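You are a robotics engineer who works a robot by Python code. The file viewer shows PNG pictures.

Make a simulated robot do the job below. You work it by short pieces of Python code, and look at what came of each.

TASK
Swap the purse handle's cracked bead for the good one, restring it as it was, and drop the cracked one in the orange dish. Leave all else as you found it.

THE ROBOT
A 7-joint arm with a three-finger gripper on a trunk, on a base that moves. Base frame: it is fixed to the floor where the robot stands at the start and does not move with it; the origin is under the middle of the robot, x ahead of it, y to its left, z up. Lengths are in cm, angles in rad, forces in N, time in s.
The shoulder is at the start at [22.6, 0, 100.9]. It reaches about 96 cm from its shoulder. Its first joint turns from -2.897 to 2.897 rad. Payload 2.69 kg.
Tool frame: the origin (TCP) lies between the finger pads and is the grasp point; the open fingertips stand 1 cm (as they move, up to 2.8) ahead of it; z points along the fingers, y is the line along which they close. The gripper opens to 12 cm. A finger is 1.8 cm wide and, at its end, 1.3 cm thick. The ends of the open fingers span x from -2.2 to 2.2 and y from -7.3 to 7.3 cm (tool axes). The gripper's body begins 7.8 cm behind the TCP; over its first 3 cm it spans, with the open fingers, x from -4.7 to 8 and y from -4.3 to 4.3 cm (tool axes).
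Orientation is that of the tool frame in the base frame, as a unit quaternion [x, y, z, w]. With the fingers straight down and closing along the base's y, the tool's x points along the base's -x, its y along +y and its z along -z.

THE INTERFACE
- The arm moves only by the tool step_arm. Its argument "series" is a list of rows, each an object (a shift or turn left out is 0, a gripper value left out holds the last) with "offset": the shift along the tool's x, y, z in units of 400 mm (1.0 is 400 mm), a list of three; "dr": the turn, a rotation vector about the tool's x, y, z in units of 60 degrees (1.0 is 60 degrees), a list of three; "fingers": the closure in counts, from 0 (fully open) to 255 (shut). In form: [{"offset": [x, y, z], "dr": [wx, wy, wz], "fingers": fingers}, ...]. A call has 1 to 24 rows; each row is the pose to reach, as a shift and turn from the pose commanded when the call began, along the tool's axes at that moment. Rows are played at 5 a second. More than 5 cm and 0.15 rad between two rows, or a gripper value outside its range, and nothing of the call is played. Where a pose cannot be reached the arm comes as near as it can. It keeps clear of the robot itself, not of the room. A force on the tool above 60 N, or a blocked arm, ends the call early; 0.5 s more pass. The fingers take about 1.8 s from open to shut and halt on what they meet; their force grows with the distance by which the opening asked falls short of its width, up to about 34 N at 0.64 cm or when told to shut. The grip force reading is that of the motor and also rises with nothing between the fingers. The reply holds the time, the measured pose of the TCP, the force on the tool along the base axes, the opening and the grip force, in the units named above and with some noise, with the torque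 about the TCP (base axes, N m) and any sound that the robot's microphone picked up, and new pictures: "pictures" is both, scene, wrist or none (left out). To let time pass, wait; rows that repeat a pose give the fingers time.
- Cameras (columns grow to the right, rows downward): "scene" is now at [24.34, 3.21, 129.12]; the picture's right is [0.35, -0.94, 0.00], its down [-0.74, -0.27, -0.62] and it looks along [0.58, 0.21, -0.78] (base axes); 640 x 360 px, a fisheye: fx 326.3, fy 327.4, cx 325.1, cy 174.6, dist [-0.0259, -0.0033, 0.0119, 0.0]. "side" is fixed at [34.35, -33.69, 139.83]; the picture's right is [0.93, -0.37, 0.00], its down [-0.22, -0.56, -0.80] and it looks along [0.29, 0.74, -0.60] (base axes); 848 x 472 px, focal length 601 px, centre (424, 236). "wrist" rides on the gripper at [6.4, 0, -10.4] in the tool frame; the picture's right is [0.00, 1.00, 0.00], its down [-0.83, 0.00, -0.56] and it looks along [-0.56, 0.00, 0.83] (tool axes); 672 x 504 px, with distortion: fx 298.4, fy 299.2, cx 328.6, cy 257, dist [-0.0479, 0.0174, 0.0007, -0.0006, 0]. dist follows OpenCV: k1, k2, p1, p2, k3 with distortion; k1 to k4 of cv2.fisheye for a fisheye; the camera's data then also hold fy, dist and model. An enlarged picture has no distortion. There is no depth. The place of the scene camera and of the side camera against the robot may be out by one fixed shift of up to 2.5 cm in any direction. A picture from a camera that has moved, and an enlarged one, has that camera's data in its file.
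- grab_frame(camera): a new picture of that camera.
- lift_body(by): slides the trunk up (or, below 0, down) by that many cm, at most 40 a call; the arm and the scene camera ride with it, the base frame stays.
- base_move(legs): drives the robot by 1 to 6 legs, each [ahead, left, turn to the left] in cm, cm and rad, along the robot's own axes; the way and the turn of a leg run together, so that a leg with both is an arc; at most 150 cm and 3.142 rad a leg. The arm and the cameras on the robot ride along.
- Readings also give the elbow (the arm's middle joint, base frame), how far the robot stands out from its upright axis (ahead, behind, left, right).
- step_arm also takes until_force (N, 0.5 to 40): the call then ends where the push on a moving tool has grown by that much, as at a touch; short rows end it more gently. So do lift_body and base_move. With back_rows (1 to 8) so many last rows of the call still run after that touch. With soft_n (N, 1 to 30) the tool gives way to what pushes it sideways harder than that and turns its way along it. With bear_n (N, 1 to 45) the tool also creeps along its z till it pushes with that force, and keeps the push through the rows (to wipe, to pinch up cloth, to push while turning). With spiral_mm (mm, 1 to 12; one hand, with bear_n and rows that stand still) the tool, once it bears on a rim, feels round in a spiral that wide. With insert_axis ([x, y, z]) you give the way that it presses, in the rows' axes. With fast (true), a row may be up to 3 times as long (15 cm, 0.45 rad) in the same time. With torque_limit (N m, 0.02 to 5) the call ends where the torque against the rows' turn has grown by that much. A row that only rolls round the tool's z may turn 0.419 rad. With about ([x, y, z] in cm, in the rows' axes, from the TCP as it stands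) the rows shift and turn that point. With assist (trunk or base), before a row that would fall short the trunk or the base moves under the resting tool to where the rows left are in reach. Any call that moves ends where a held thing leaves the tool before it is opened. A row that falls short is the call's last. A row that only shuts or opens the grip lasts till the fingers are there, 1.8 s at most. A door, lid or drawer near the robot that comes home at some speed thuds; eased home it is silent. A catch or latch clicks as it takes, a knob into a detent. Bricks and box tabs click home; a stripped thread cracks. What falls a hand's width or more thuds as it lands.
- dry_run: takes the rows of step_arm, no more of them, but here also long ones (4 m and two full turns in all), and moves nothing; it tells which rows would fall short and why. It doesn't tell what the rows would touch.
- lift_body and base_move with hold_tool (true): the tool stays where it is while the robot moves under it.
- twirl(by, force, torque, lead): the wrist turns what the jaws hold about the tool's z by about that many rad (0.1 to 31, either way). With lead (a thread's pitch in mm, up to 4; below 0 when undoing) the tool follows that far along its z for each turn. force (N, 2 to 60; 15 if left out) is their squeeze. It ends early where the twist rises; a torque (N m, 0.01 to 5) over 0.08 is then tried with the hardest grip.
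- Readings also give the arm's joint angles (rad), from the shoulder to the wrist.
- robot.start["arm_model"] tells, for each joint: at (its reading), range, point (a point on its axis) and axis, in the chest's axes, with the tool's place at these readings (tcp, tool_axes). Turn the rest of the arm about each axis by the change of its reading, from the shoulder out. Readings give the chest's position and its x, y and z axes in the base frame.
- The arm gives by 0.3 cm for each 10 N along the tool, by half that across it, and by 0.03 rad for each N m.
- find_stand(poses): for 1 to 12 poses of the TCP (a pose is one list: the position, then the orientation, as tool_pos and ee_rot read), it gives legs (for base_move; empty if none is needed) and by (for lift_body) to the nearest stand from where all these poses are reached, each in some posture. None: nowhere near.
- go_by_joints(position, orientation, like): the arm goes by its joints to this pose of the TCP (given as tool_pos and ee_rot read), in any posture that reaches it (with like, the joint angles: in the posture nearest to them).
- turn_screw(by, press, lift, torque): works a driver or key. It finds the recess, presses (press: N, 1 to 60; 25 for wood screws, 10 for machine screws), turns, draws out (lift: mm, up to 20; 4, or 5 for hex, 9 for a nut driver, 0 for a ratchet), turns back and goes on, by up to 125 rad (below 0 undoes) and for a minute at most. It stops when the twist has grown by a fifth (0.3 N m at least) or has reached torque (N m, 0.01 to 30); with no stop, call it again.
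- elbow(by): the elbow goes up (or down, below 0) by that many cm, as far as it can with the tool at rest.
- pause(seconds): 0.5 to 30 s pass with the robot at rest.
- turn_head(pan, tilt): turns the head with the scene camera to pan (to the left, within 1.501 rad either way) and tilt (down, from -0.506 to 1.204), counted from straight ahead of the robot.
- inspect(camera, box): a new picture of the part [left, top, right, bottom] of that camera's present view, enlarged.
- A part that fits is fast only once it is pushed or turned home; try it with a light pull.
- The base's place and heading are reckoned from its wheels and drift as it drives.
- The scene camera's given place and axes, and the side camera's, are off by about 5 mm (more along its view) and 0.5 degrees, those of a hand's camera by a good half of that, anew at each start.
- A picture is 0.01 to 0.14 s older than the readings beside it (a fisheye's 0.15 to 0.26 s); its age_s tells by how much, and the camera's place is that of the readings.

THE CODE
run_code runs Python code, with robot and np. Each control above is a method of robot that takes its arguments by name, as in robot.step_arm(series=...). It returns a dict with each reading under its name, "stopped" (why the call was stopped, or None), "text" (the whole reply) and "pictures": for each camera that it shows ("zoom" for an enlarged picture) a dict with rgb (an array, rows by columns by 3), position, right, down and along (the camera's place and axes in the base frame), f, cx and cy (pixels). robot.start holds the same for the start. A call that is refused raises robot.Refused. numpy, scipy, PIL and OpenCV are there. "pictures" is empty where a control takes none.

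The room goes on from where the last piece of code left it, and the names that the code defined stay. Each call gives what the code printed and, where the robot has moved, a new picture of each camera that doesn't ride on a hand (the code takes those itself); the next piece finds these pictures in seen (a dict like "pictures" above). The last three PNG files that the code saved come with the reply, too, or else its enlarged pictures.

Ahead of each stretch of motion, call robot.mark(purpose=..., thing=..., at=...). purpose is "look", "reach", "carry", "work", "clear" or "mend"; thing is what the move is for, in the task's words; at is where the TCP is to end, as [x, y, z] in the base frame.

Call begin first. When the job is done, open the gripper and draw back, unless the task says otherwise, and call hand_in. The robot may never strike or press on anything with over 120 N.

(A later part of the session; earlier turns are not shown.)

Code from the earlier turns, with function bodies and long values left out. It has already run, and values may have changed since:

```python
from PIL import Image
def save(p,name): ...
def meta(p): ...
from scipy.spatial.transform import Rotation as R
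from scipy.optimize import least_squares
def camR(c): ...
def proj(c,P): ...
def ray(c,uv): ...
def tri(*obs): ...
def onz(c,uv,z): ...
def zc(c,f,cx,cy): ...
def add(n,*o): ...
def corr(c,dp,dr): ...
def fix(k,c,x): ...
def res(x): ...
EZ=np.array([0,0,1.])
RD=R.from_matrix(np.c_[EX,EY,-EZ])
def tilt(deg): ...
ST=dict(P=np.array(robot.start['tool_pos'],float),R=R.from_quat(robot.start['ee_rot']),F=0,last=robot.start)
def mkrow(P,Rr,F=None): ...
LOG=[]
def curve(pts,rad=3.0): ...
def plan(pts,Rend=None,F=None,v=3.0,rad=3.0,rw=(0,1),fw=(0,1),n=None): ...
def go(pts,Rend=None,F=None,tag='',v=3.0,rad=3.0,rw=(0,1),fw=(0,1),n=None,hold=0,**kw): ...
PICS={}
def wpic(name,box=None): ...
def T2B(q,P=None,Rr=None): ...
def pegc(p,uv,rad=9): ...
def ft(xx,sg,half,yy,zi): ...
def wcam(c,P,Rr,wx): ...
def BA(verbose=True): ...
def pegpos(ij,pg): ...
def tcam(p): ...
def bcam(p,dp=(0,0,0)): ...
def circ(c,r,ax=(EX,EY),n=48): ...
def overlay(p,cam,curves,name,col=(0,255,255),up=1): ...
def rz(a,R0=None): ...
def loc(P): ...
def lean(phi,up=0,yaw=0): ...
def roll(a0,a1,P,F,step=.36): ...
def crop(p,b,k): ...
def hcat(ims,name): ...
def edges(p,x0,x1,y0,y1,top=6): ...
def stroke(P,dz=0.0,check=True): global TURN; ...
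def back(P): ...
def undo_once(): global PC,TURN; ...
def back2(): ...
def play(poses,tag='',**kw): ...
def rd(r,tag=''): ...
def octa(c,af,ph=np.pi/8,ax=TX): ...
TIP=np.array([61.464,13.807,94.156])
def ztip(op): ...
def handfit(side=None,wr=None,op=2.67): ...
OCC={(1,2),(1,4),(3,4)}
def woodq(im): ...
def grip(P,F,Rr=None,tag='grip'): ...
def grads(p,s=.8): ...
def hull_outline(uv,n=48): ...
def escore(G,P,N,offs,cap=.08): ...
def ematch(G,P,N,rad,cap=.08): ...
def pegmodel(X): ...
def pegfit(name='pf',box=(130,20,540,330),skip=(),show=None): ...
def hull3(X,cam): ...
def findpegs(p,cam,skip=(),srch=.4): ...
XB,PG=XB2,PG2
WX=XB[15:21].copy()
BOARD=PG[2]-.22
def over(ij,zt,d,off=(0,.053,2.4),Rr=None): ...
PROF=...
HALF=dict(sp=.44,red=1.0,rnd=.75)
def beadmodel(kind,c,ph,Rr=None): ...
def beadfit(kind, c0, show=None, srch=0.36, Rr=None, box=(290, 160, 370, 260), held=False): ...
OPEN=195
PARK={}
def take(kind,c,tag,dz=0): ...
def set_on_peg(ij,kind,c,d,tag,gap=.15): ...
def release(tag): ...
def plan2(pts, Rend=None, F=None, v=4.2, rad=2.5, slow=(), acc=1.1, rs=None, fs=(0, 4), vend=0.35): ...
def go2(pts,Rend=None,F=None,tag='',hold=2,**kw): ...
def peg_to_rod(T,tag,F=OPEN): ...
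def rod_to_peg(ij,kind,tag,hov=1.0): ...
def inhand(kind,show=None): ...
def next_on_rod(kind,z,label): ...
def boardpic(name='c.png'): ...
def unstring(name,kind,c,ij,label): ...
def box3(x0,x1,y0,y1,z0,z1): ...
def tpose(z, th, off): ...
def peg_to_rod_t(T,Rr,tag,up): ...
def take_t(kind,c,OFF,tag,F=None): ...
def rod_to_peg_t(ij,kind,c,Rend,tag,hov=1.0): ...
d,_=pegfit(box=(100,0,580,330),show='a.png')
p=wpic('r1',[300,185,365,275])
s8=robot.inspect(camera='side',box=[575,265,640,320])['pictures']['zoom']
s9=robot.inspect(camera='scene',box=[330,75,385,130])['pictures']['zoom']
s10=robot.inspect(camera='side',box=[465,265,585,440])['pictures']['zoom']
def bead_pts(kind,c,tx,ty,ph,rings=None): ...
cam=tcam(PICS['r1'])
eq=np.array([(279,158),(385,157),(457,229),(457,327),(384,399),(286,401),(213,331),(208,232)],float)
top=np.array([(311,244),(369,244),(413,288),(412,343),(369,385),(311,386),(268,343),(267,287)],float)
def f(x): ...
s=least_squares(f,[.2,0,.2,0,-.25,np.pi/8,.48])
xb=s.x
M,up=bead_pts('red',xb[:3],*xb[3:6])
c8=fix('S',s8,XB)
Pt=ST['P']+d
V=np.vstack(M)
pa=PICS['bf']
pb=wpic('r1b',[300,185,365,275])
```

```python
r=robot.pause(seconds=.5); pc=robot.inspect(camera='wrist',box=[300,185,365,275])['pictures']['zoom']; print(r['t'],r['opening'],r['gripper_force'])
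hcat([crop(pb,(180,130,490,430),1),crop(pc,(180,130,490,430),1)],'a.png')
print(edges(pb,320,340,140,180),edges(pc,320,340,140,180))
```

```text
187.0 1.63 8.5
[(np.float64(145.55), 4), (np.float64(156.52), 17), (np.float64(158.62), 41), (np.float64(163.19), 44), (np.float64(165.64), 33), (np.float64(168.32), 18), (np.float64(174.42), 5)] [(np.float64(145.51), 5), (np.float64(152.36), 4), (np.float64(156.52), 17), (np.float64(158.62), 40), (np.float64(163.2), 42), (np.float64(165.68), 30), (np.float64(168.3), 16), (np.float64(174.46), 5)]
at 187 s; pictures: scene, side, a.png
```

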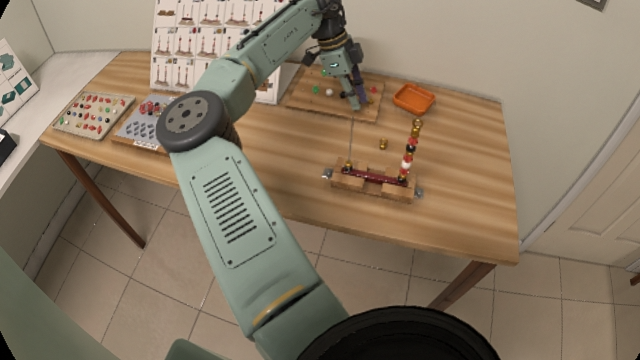

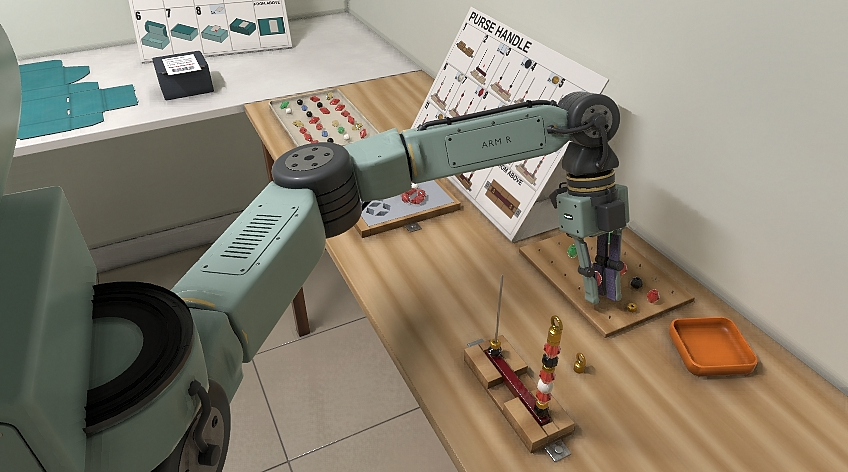

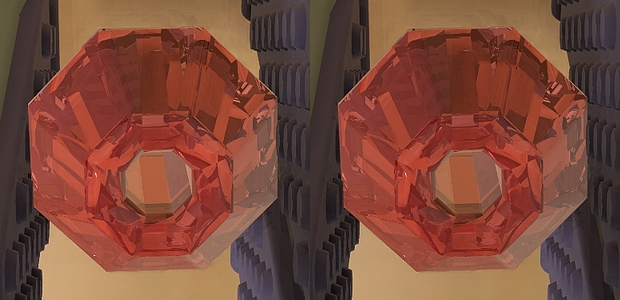

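```python
robot.mark(purpose='mend',thing="the lower red bead, back onto the rod for a new grip",at=[61.5,13.2,90])
r=go2([ST['P']+[-1,0,2.2],[70,15,85.5],[68.5,14.5,87.5]],tilt(-10),None,'red1_back',hold=0,rad=2.5,rs=(2,16))
pc=wpic('r1c',[300,185,365,275]); hcat([crop(pb,(130,100,540,500),1),crop(pc,(130,100,540,500),1)],'a.png')
```

```text
red1_back t 188.9 cmd [68.5 14.5 87.5] err [-0.18  0.02  0.09] F [0.3, -0.2, 0.0] open 1.63 gf 8.0
at 189 s; pictures: scene, side, a.png
```

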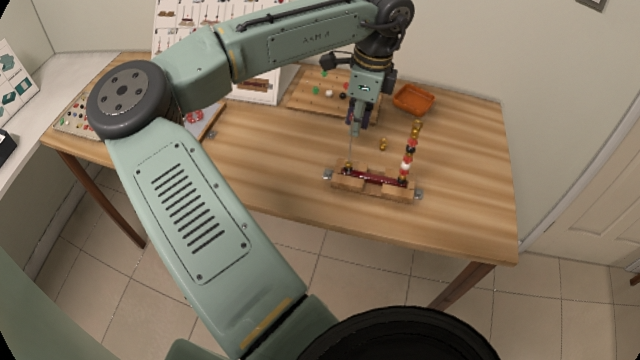

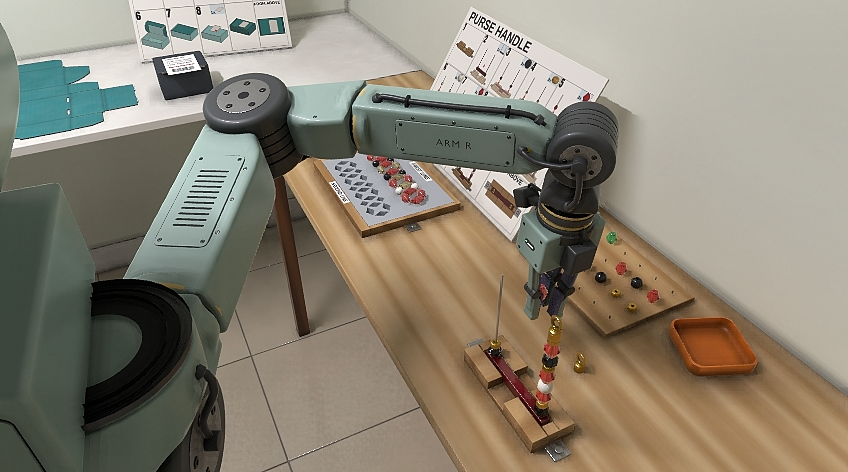

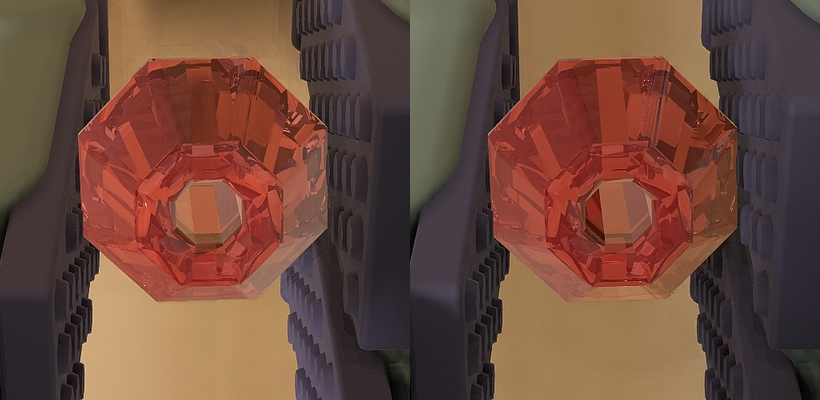

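```python
s8=robot.inspect(camera='side',box=[485,255,585,325])['pictures']['zoom']; c8=fix('S',s8,XB); Pt=ST['P']+[-.12,0,.03]
overlay(s8,c8,[hull3(Pt+ST['R'].apply(V),c8),[Pt+ST['R'].apply([-2.2,.82,2.7])],[Pt+ST['R'].apply([2.2,.82,2.7])],[TIP]],'b.png')
s9=robot.inspect(camera='scene',box=[330,90,385,145])['pictures']['zoom']; c9=fix('C',s9,XB)
overlay(s9,c9,[hull3(Pt+ST['R'].apply(V),c9),[Pt+ST['R'].apply([-2.2,.82,2.7])],[TIP]],'c.png')
```

```text
at 189 s; pictures: b.png, c.png
```

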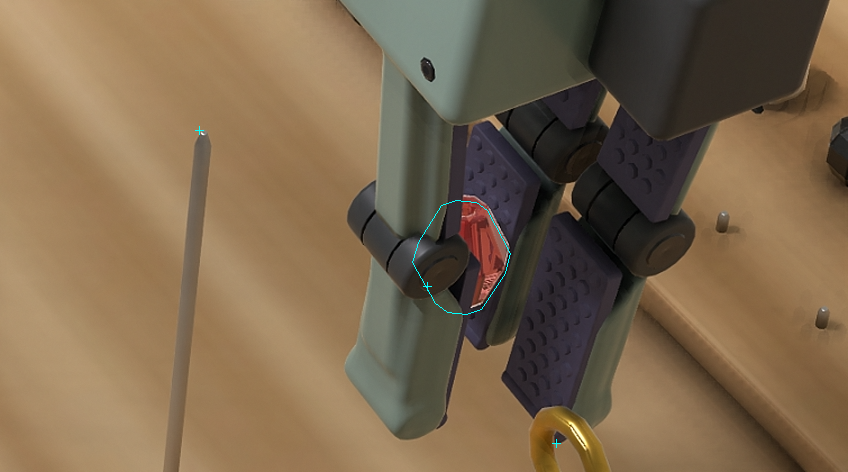

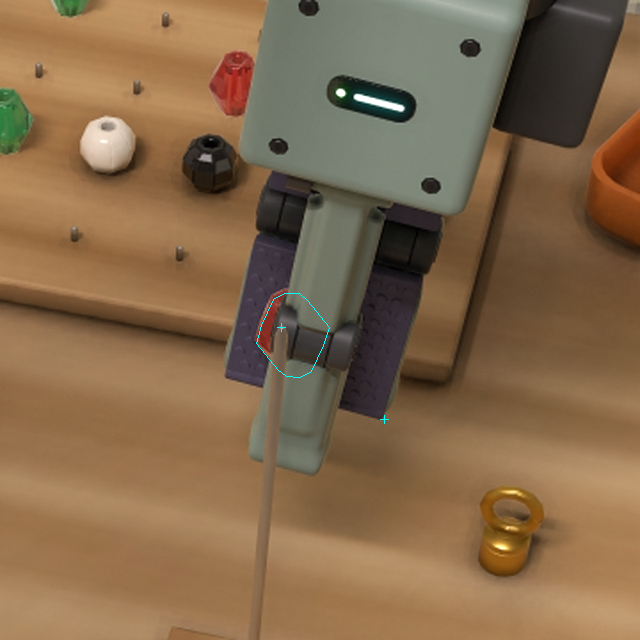

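```python
TIP2,e=tri((c8,(203,132)),(c9,(282,327))); print(TIP2,e)
TIP=np.array([TIP2[0],TIP2[1],94.13])
def rodmodel(T,L=3.0): return np.vstack([circ(T+[0,0,-z],r,n=20) for z,r in((0,.04),(.08,.075),(.38,.15),(L,.15))])
def tipfit(show='a.png',box=(295,130,370,230),srch=.35,Lr=3.0):
    p=wpic('tf',list(box)); cam=wcam(p,ST['P'],ST['R'],WX); G=grads(p,1.0); s=cam['f']/((TIP-cam['position'])@cam['along'])
    P,N=hull_outline(proj(cam,rodmodel(TIP,Lr)),200); t=proj(cam,TIP)[0]; b=proj(cam,TIP-[0,0,Lr])[0]; ax=(t-b)/np.linalg.norm(t-b); along=(P-b)@ax
    keep=along>.2*s; w=keep&((t-P)@ax<.25*s); P=np.vstack([P[keep],P[w],P[w]]); N=np.vstack([N[keep],N[w],N[w]])
    o,sc,md=ematch(G,P,N,int(srch*s),.05); Tm=onz(cam,t+o,TIP[2])
    print('tip seen at',np.round(Tm,3),'minus expected',np.round(Tm-TIP,3),'score',round(sc,3),round(md,3))
    if show: overlay(p,cam,[hull3(rodmodel(Tm,Lr),cam)],show)
    return Tm
cB=np.array([.70,0,-.16]); RB=RD*R.from_rotvec([.028,-.288,0]).inv(); print(RB.apply(up))
T=np.array([TIP[0],TIP[1],99.2])-RB.apply(cB)
r=go2([[67.5,14,T[2]+.3],T],RB,None,'red1_over',rad=3,rs=(0,10))
Tm=tipfit(box=(295,150,370,270))
```

```text
[61.532 13.801 94.096] [0.009, 0.009]
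[-0. -0.  1.]
red1_over t 191.0 cmd [61.59 13.18 98.85] err [0.17 0.14 0.07] F [0.22, -0.06, -0.36] open 1.63 gf 8.0  
tip seen at [61.388 13.846 94.13 ] minus expected [-0.144  0.045  0.   ] score 0.05 0.022
at 191 s; pictures: scene, side, a.png
```

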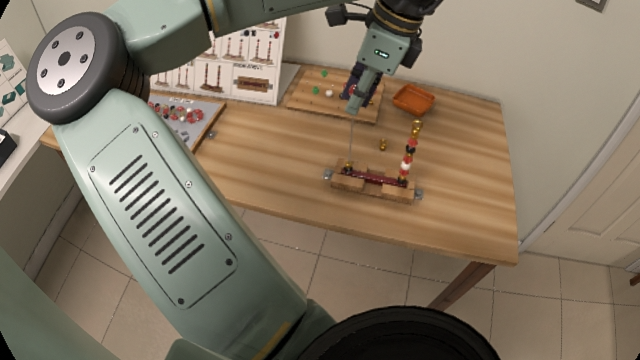

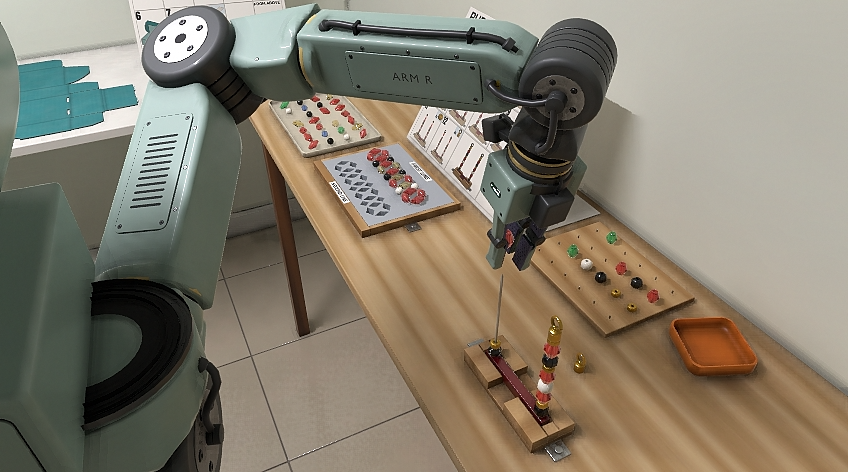

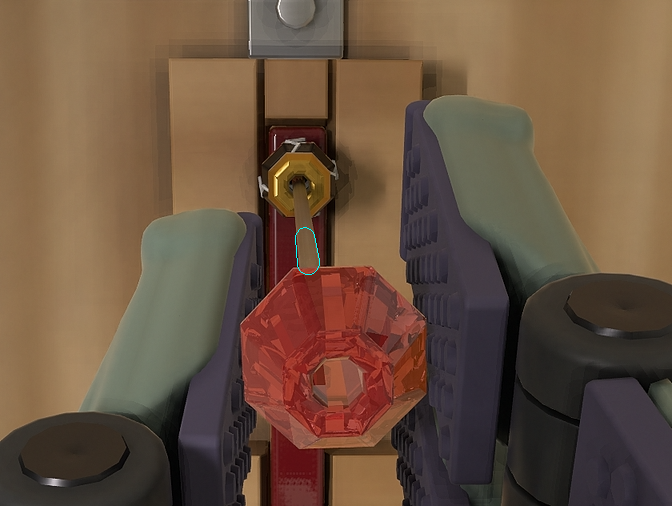

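```python
P=ST['P']+[-.11,-.02,0]
zs_=[-.6,-1.8,-3.0,-3.6,-3.9,-4.1,-4.3,-4.5,-4.8,-5.2,-5.8,-6.4,-6.4]
r=play([(P+[0,0,z],RB,None) for z in zs_],'red1_thread',until_force=2.2)
p=wpic('x',[295,150,370,290]); save(p,'a.png')
s8=robot.inspect(camera='side',box=[465,235,565,375])['pictures']['zoom']; save(s8,'b.png')
```

```text
red1_thread t 194.5 cmd [61.48 13.16 92.45] err [ 0.04 -0.04 -0.02] F [0.3, 0.5, 0.0] open 1.63 gf 8.1
at 195 s; pictures: scene, side, a.png, b.png
```

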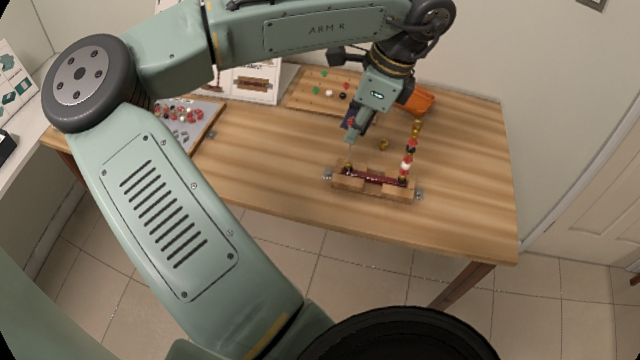

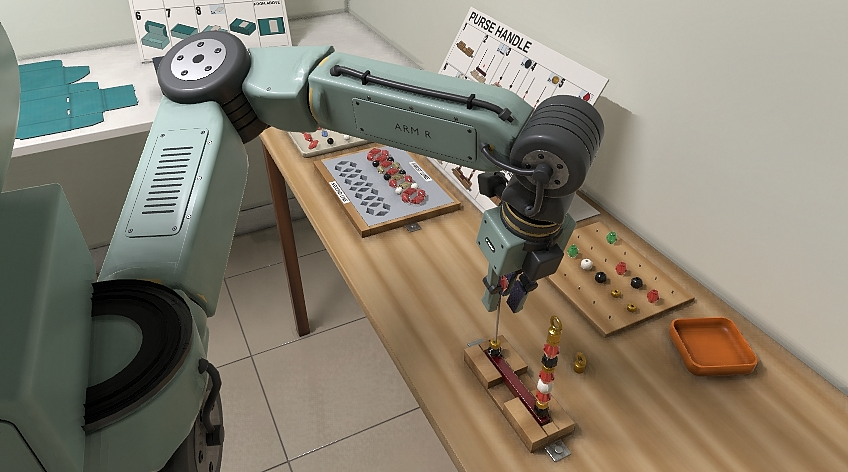

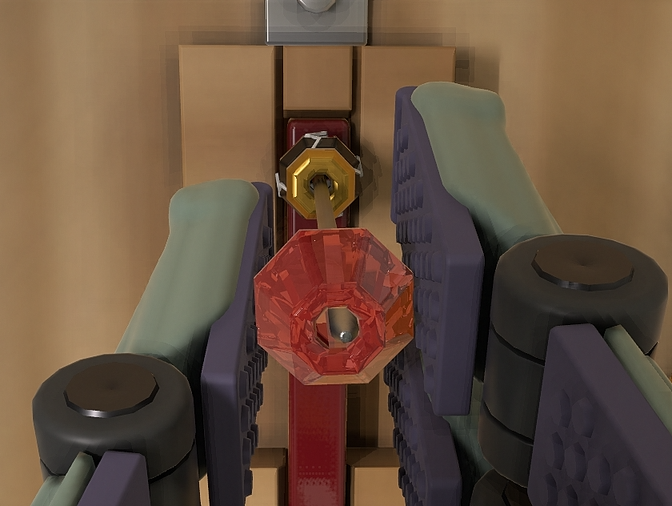

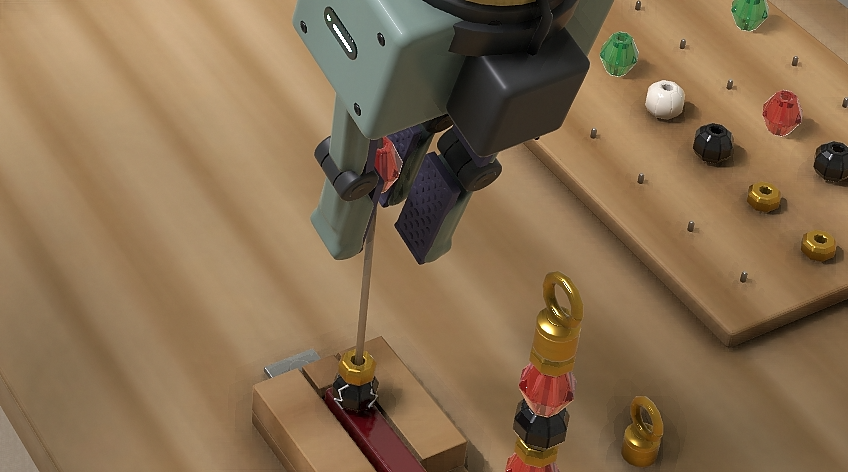

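```python
P=ST['P'].copy()
r=play([(P+[0,0,z],RB,None) for z in(-.8,-2.2,-3.6,-4.3)]+[(P+[0,0,-4.3],RB,OPEN)]*2,'red1_let')
OFF=np.array([0,.025,2.33]); RODLOW=np.array([61.53,13.72,0]); T,Rr=tpose(83.6,18,OFF); T=T+[0,-.06,0]
robot.mark(purpose='mend',thing='the lower red bead, new grip',at=list(T))
r=go2([[T[0],ST['P'][1]+.8,88.3],T+[0,0,.9]],Rr,OPEN,'red1_at2',rad=1.5,v=1.5,rs=(0,-.3))
c,ph,sc=beadfit('red',OFF+Rr.inv().apply([0,0,-.9]),'b.png',box=(285,130,375,250))
print('expected',OFF+Rr.inv().apply([0,0,-.9]))
```

```text
red1_let t 196.0 cmd [61.48 13.16 88.15] err [ 0.03 -0.13  0.03] F [-0.11, -0.14, -0.1] open 2.77 gf 0.0  
red1_at2 t 197.6 cmd [61.44 14.38 86.72] err [ 0.01 -0.04 -0.01] F [0.38, -0.22, 0.02] open 2.77 gf 0.1  
bead red in tool [ 0.279 -0.062  3.186] phase 23.8 score 0.045
expected [0.278 0.025 3.186]
at 198 s; pictures: scene, side, b.png
```

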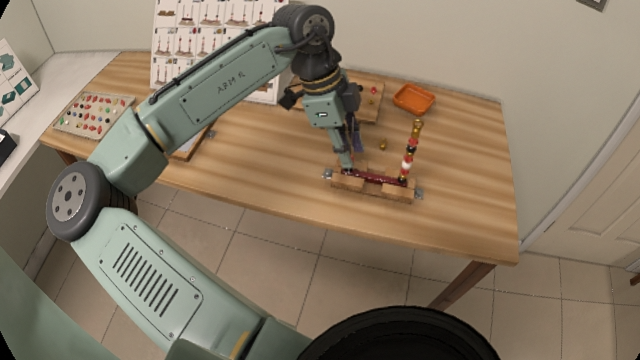

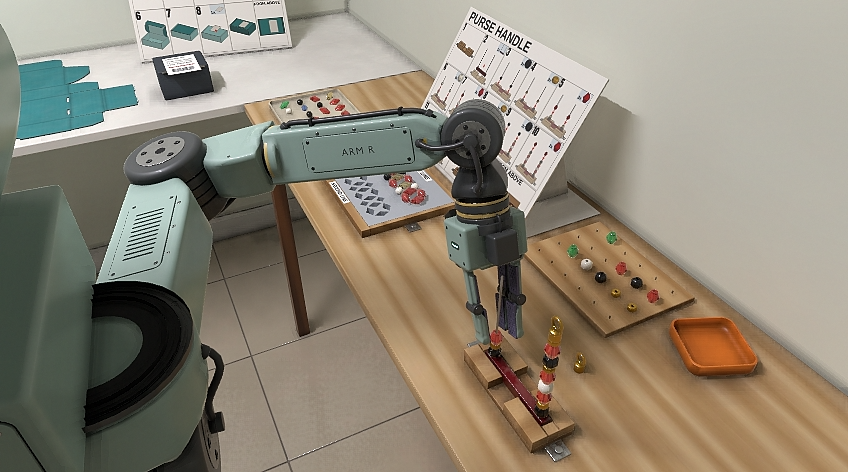

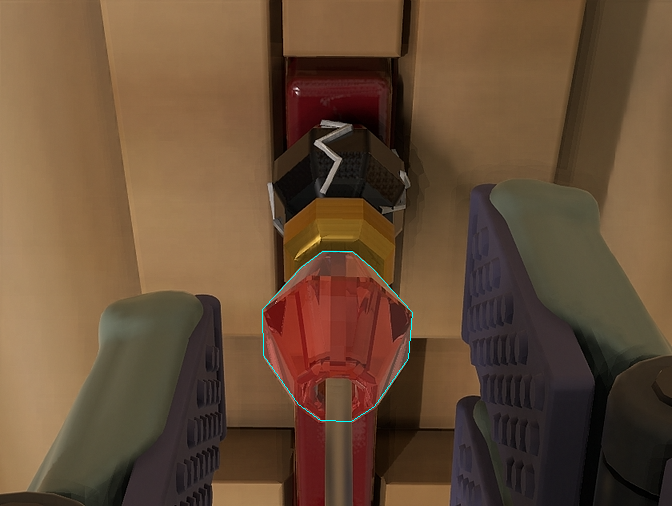

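```python
r=take_t('red',c,OFF,'red1_grip2',F=225)
c1,ph,sc=beadfit('red',OFF,'a.png',box=(285,130,375,250),srch=.25)
assert 1.55<r['opening']<1.9 and r['gripper_force']>5 and abs(r['mean force'][2])<2.5
robot.mark(purpose='carry',thing="the lower red bead, to a free peg",at=list(pegpos((0,1),PG)+[0,.7,3.2]))
r=go2([ST['P']+[0,0,95.6-83.6]],None,None,'red1_up',v=2.6,hold=2)
c2,ph,sc=beadfit('red',c1,'b.png',box=(285,130,375,250),srch=.3)
```

```text
red1_grip2 t 199.7 cmd [61.36 14.37 85.82] err [ 0.18 -0.03 -0.01] F [0.02, -0.03, 0.14] open 1.74 gf 16.0  
bead red in tool [-0.086  0.004  2.358] phase 25.0 score 0.047
red1_up t 201.6 cmd [61.36 14.37 97.82] err [-0.06  0.06  0.02] F [-0.04, 0.09, 0.17] open 1.74 gf 15.2  
bead red in tool [-0.087 -0.001  2.358] phase 23.8 score 0.045
at 202 s; pictures: scene, side, a.png, b.png
```

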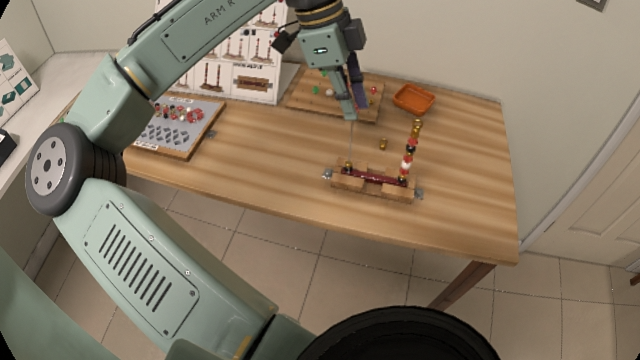

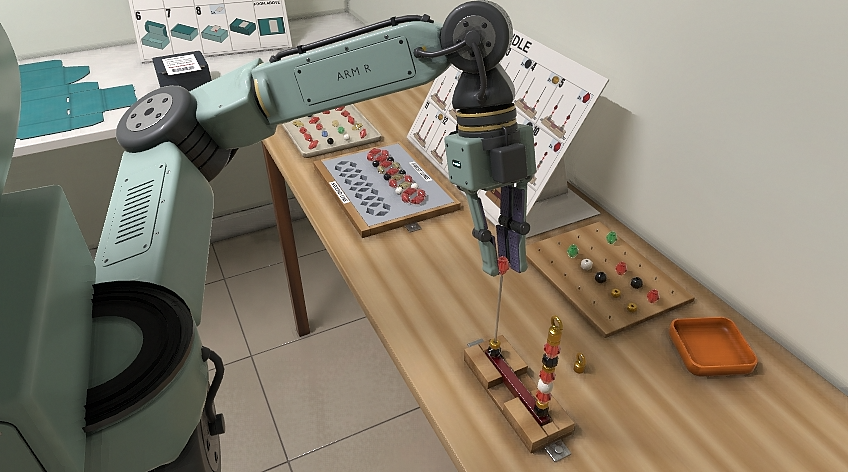

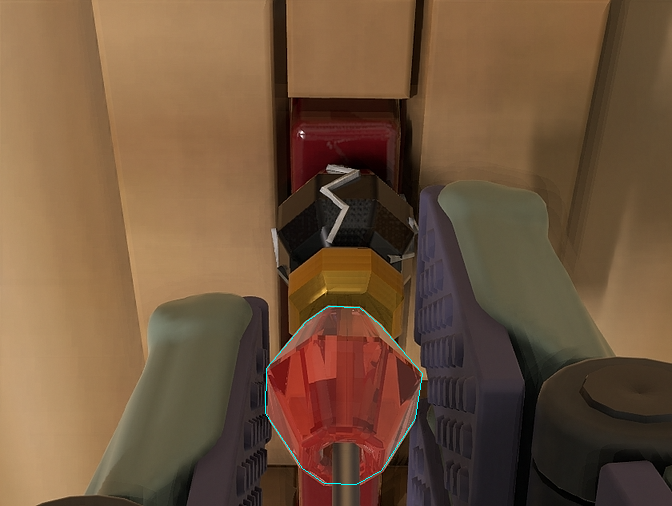

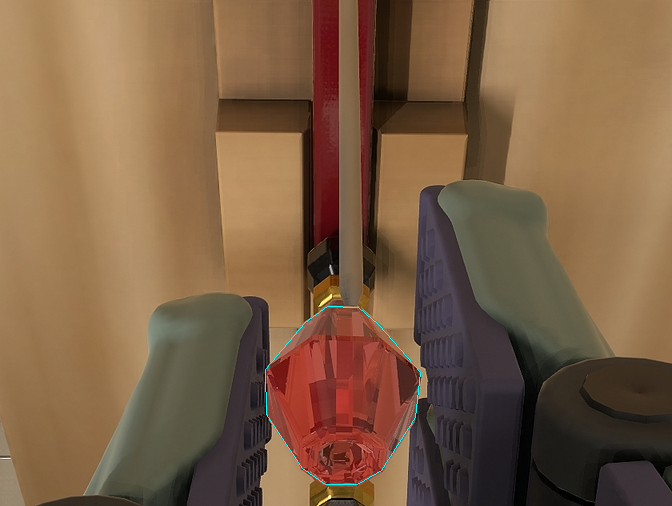

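```python
def to_peg_t(ij,kind,c,upT,Rend,tag,bias,hov=1.0):
    P=ST['P'].copy(); bot=c-HALF[kind]*upT; zt=BOARD-Rend.apply(bot)[2]+hov; T=over(ij,zt,bias,bot,Rend)
    return go2([P+[0,0,1.0],P+[5,(T[1]-P[1])*.25,1.0],T+[0,0,5],T],Rend,None,tag,rad=2.0,rs=(3,-3))
upT=tilt(18).inv().apply(EZ); cR=np.array([-.05,0,2.31])
BT=np.array([-.15,-.05,-.05])
r=to_peg_t((0,1),'red',cR,upT,tilt(15),'red1_carry2',BT)
c2,ph,sc=beadfit('red',cR,'b.png',box=(285,130,375,250),srch=.3,Rr=tilt(18))
d,_=pegfit(box=(130,0,560,330))
print([ij for ij,_ in PICS['pf']['D']])
```

```text
red1_carry2 t 204.1 cmd [80.52 18.95 83.14] err [-0.06  0.19 -0.22] F [0.2, 0.02, -0.51] open 1.74 gf 14.6  
bead red in tool [-0.069  0.     2.316] phase 23.8 score 0.048
pegs 4 rms 0.33 tip true-cmd [-0.076  0.164 -0.218] rot [-0.004  0.004  0.001]
[(0, 2), (0, 3), (3, 0), (3, 1)]
at 204 s; pictures: scene, side, b.png
```

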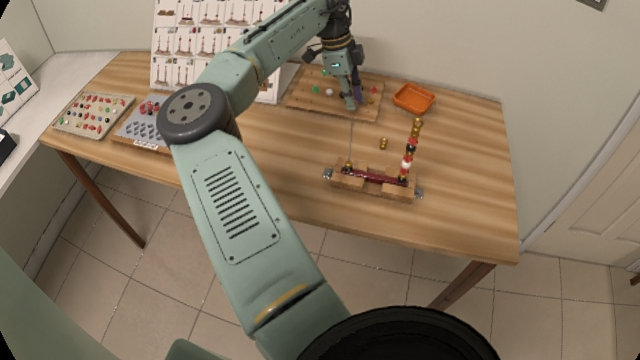

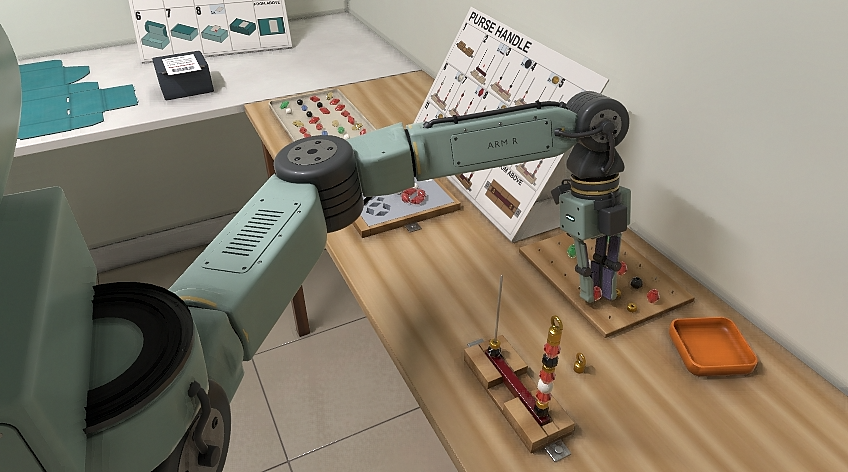

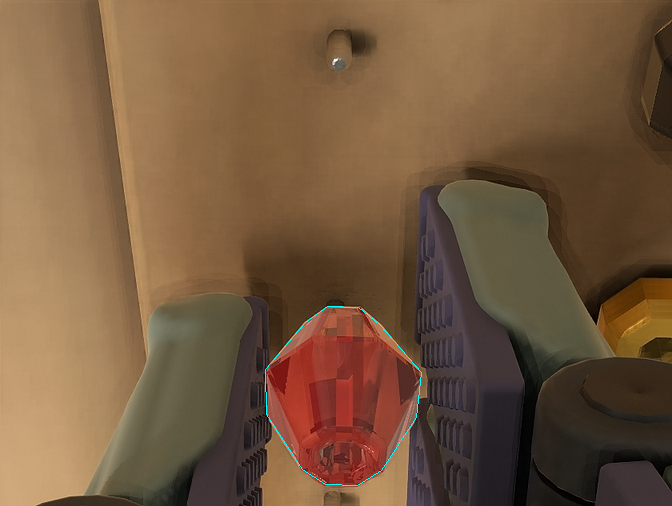

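```python
def set_t(ij,kind,c,upT,d,tag,gap=.14):
    Rr=ST['R']; bot=c-HALF[kind]*upT; z0=BOARD-Rr.apply(bot)[2]; T=over(ij,z0+gap,d,bot,Rr); H=np.array([T[0],T[1],ST['P'][2]])
    r=play([(H+(T-H)*k,Rr,None) for k in(.1,.25,.5,.8,1,1,1)],tag,until_force=3)
    d3,_=pegfit(box=(130,0,560,330),skip=[ij]); miss=None if d3 is None else ST['P']+d3-over(ij,z0,0,bot,Rr); print('miss',miss); return r,miss
cR=np.array([-.05,0,2.32])
r,miss=set_t((0,1),'red',cR,upT,.5*d+.5*np.array([-.14,.05,-.06]),'red1_down')
s8=robot.inspect(camera='side',box=[570,275,630,320])['pictures']['zoom']; save(s8,'b.png')
```

```text
red1_down t 205.7 cmd [80.48 18.79 82.38] err [-0.02  0.11 -0.21] F [0.17, 0.26, -0.52] open 1.74 gf 15.0  
pegs 4 rms 0.39 tip true-cmd [-0.113  0.147 -0.034] rot [ 0.003 -0.003  0.001]
miss [-0.005  0.04   0.245]
at 206 s; pictures: scene, side, b.png
```

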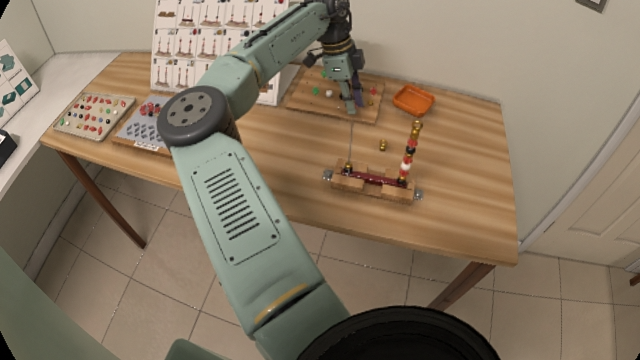

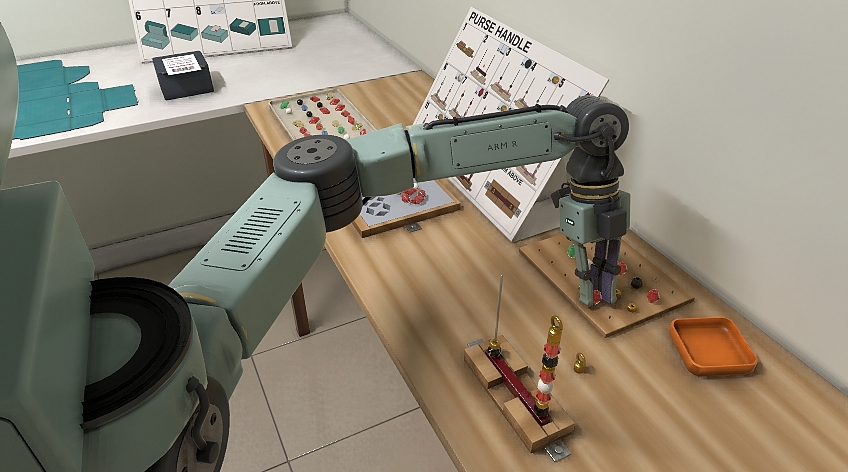

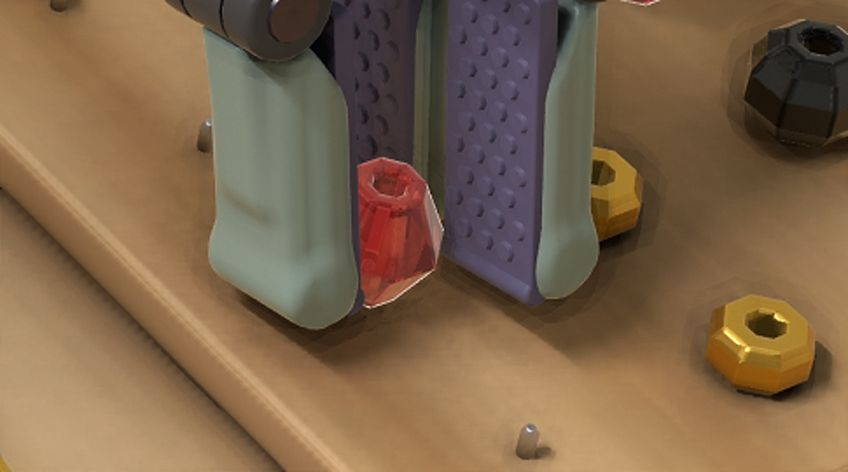

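```python
robot.mark(purpose='clear',thing='the lower red bead',at=list(ST['P']+[0,0,5]))
P=ST['P'].copy(); r=play([(P+[0,0,-.04],ST['R'],None),(P+[0,0,-.02],ST['R'],212),(P+[0,0,.12],ST['R'],OPEN+4)],'rel')
PARK['red1']=(0,1); OCC.add((0,1))
RODLOW=np.array([61.48,13.66,0]); OFF=np.array([0,.053,2.45]); T,Rr=tpose(82.16,23,OFF)
robot.mark(purpose='reach',thing='the lowest gold spacer',at=list(T))
r=peg_to_rod_t(T,Rr,'sp1_at',.9)
c,ph,sc=beadfit('sp',OFF+Rr.inv().apply([0,0,-.9]),'b.png',box=(285,130,375,250)); print('expected',OFF+Rr.inv().apply([0,0,-.9]))
s9=robot.inspect(camera='scene',box=[300,85,400,195])['pictures']['zoom']; overlay(s9,fix('C',s9,XB),[[TIP]]+box3(-4.7,-2.6,-1.9,1.9,-8.95,-13.2),'a.png')
boardpic()
```

```text
rel t 206.6 cmd [80.48 18.79 82.5 ] err [-0.02  0.11 -0.28] F [-0.5, 0.2, 0.6] open 2.64 gf 0.1  
sp1_at t 210.6 cmd [61.34 14.61 85.32] err [-0.04  0.04  0.1 ] F [0.08, 0.14, -0.09] open 2.64 gf 0.0  
bead sp in tool [0.429 0.071 3.246] phase 20.0 score 0.043
expected [0.352 0.053 3.278]
at 211 s; pictures: scene, side, b.png, a.png, c.png
```

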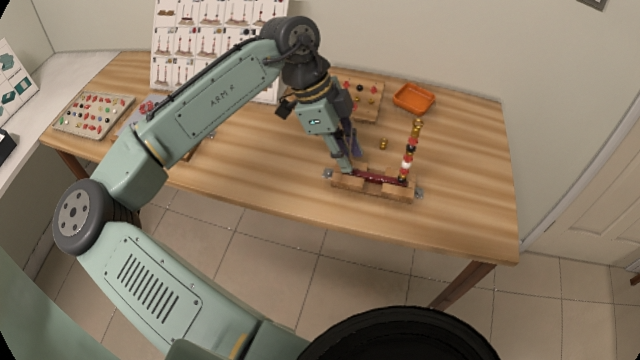

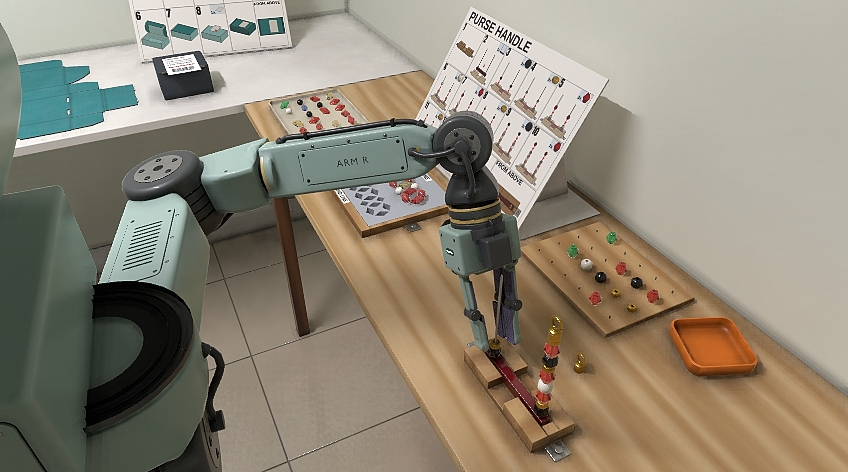

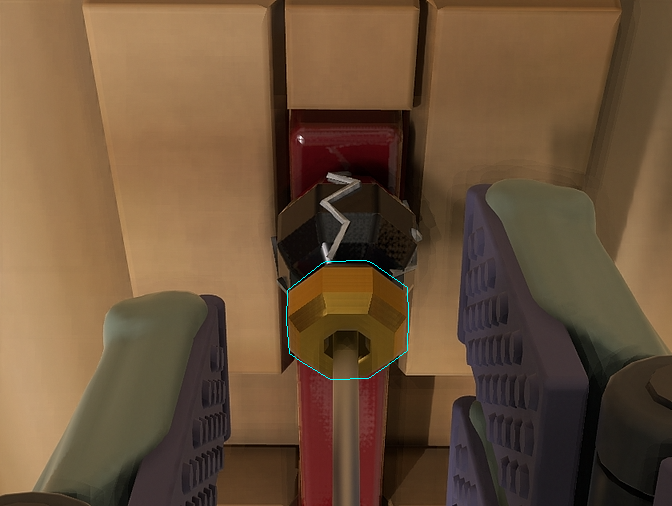

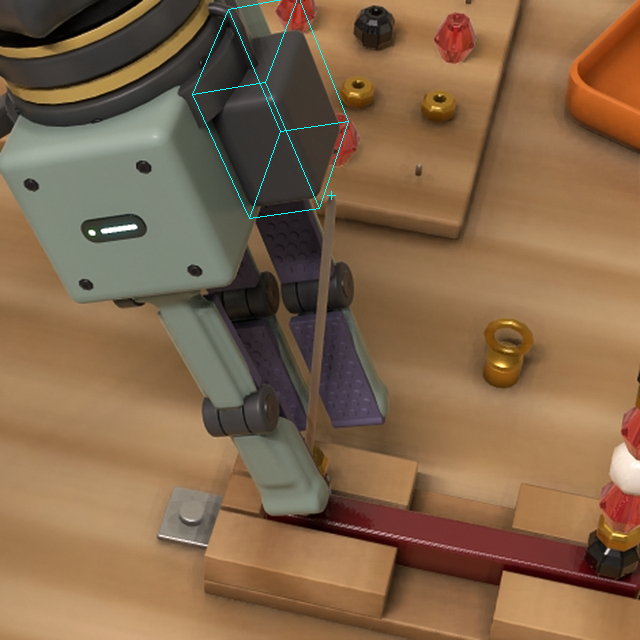

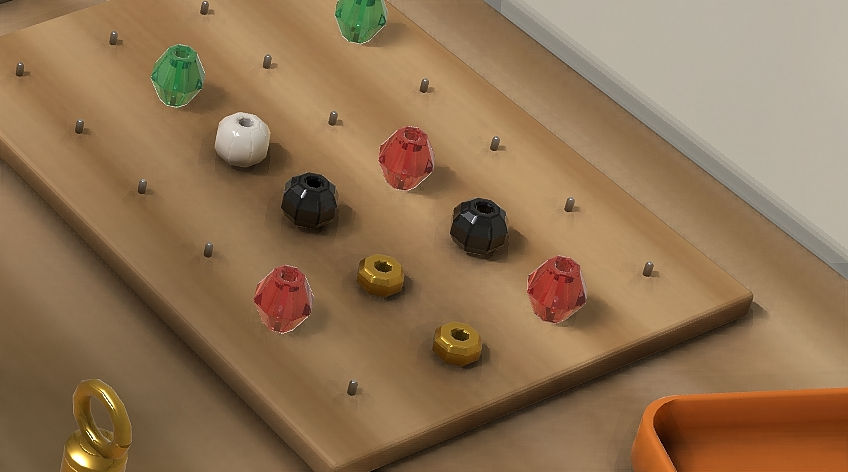

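```python
Rr=ST['R']; ex=OFF+Rr.inv().apply([0,0,-.9]); c=ex+(c-ex)*[.45,1,.45]+Rr.inv().apply([0,0,-.05])
r=take_t('sp',c,OFF,'sp1_grip',F=233)
c1,ph,sc=beadfit('sp',OFF,'a.png',box=(285,130,375,250),srch=.25)
assert 1.15<r['opening']<1.5 and r['gripper_force']>5 and abs(r['mean force'][2])<2.5
robot.mark(purpose='carry',thing="the lowest gold spacer, to a free peg",at=list(pegpos((0,2),PG)+[0,.5,2.9]))
r=go2([ST['P']+[0,0,95.3-82.16]],None,None,'sp1_up',v=2.6,hold=1)
c2,ph,sc=beadfit('sp',c1,'b.png',box=(285,130,375,250),srch=.3)
```

```text
sp1_grip t 212.3 cmd [61.36 14.65 84.37] err [-0.03  0.01 -0.06] F [0.37, -0.54, 0.1] open 1.28 gf 12.1  
bead sp in tool [-0.017  0.063  2.457] phase 17.5 score 0.042
sp1_up t 214.3 cmd [61.36 14.65 97.51] err [ 0.05  0.09 -0.08] F [0.4, 0.5, -0.5] open 1.28 gf 11.8  
bead sp in tool [-0.067  0.031  2.478] phase 21.2 score 0.044
at 214 s; pictures: scene, side, a.png, b.png
```

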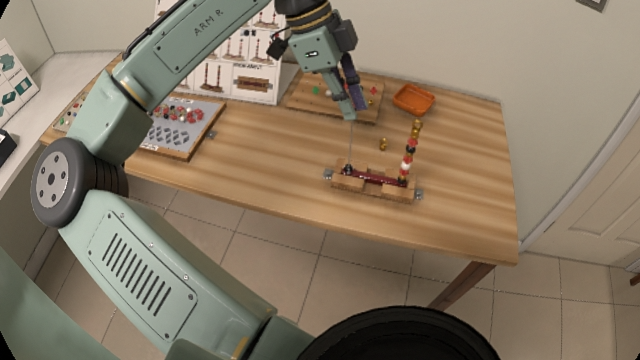

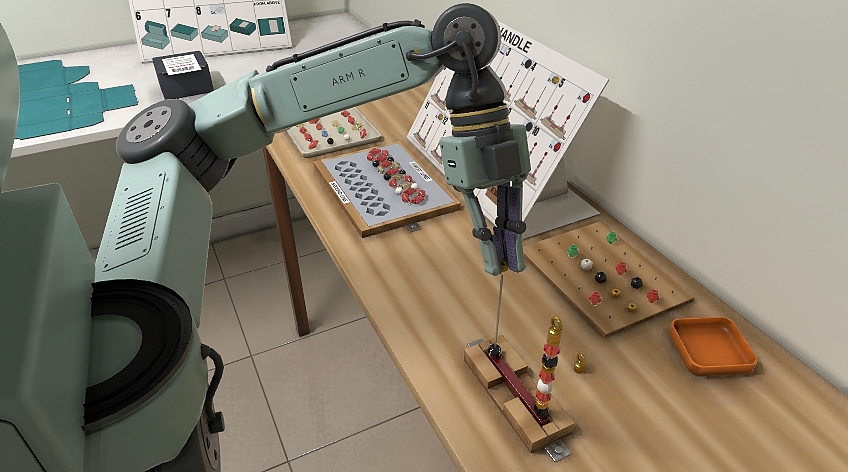

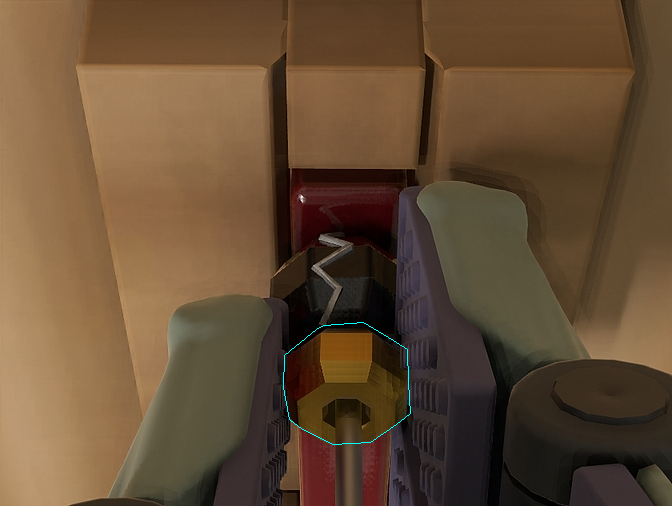

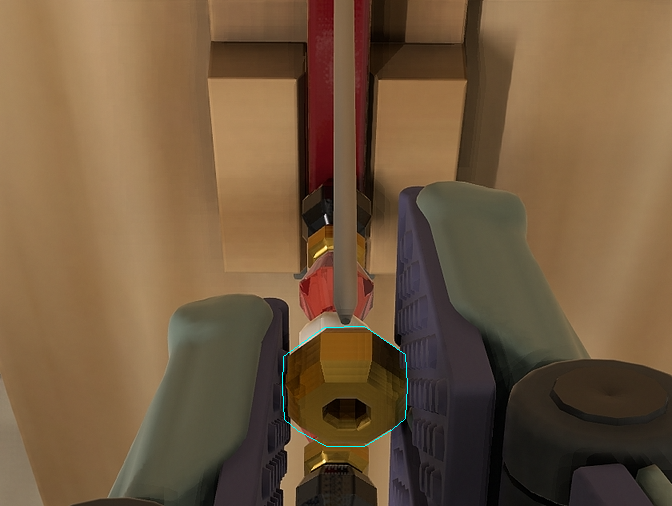

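```python
upT=tilt(23).inv().apply(EZ); cS=np.array([-.04,.04,2.43])
r=to_peg_t((0,2),'sp',cS,upT,tilt(9),'sp1_carry',np.array([-.12,.12,-.08]),hov=1.1)
c2,ph,sc=beadfit('sp',cS,'a.png',box=(285,130,375,250),srch=.3,Rr=tilt(23))
d,_=pegfit(box=(130,0,560,330)); print([ij for ij,_ in PICS['pf']['D']])
assert np.abs(c2-cS).max()<.12 and sc>.035 and d is not None
r,miss=set_t((0,2),'sp',cS,upT,.5*d+.5*np.array([-.12,.12,-.05]),'sp1_down',gap=.24)
s8=robot.inspect(camera='side',box=[555,260,615,305])['pictures']['zoom']; save(s8,'b.png')
p=wpic('x',[305,170,355,230]); save(p,'c.png')
```

```text
sp1_carry t 217.0 cmd [80.18 21.97 82.87] err [ 0.02 -0.01 -0.05] F [-0.05, 0.07, -0.15] open 1.28 gf 11.6  
bead sp in tool [0.01  0.074 2.409] phase 16.2 score 0.043
pegs 6 rms 0.33 tip true-cmd [ 0.032 -0.028 -0.123] rot [-0.005 -0.002  0.005]
[(0, 0), (0, 3), (0, 4), (2, 3), (3, 0), (3, 1)]
sp1_down t 218.8 cmd [80.1  22.05 82.02] err [-0.11  0.07  0.  ] F [-0.7, 0.0, 0.9] open 1.28 gf 11.4 STOP stopped in row 6: the force on the tool changed by as much as was asked; the commanded pose now lies on the row's line, as far along as the tool got 
pegs 6 rms 0.32 tip true-cmd [-0.161  0.03   0.074] rot [-0.008  0.004  0.005]
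miss [-0.117 -0.016  0.404]
at 219 s; pictures: scene, side, a.png, b.png, c.png
```

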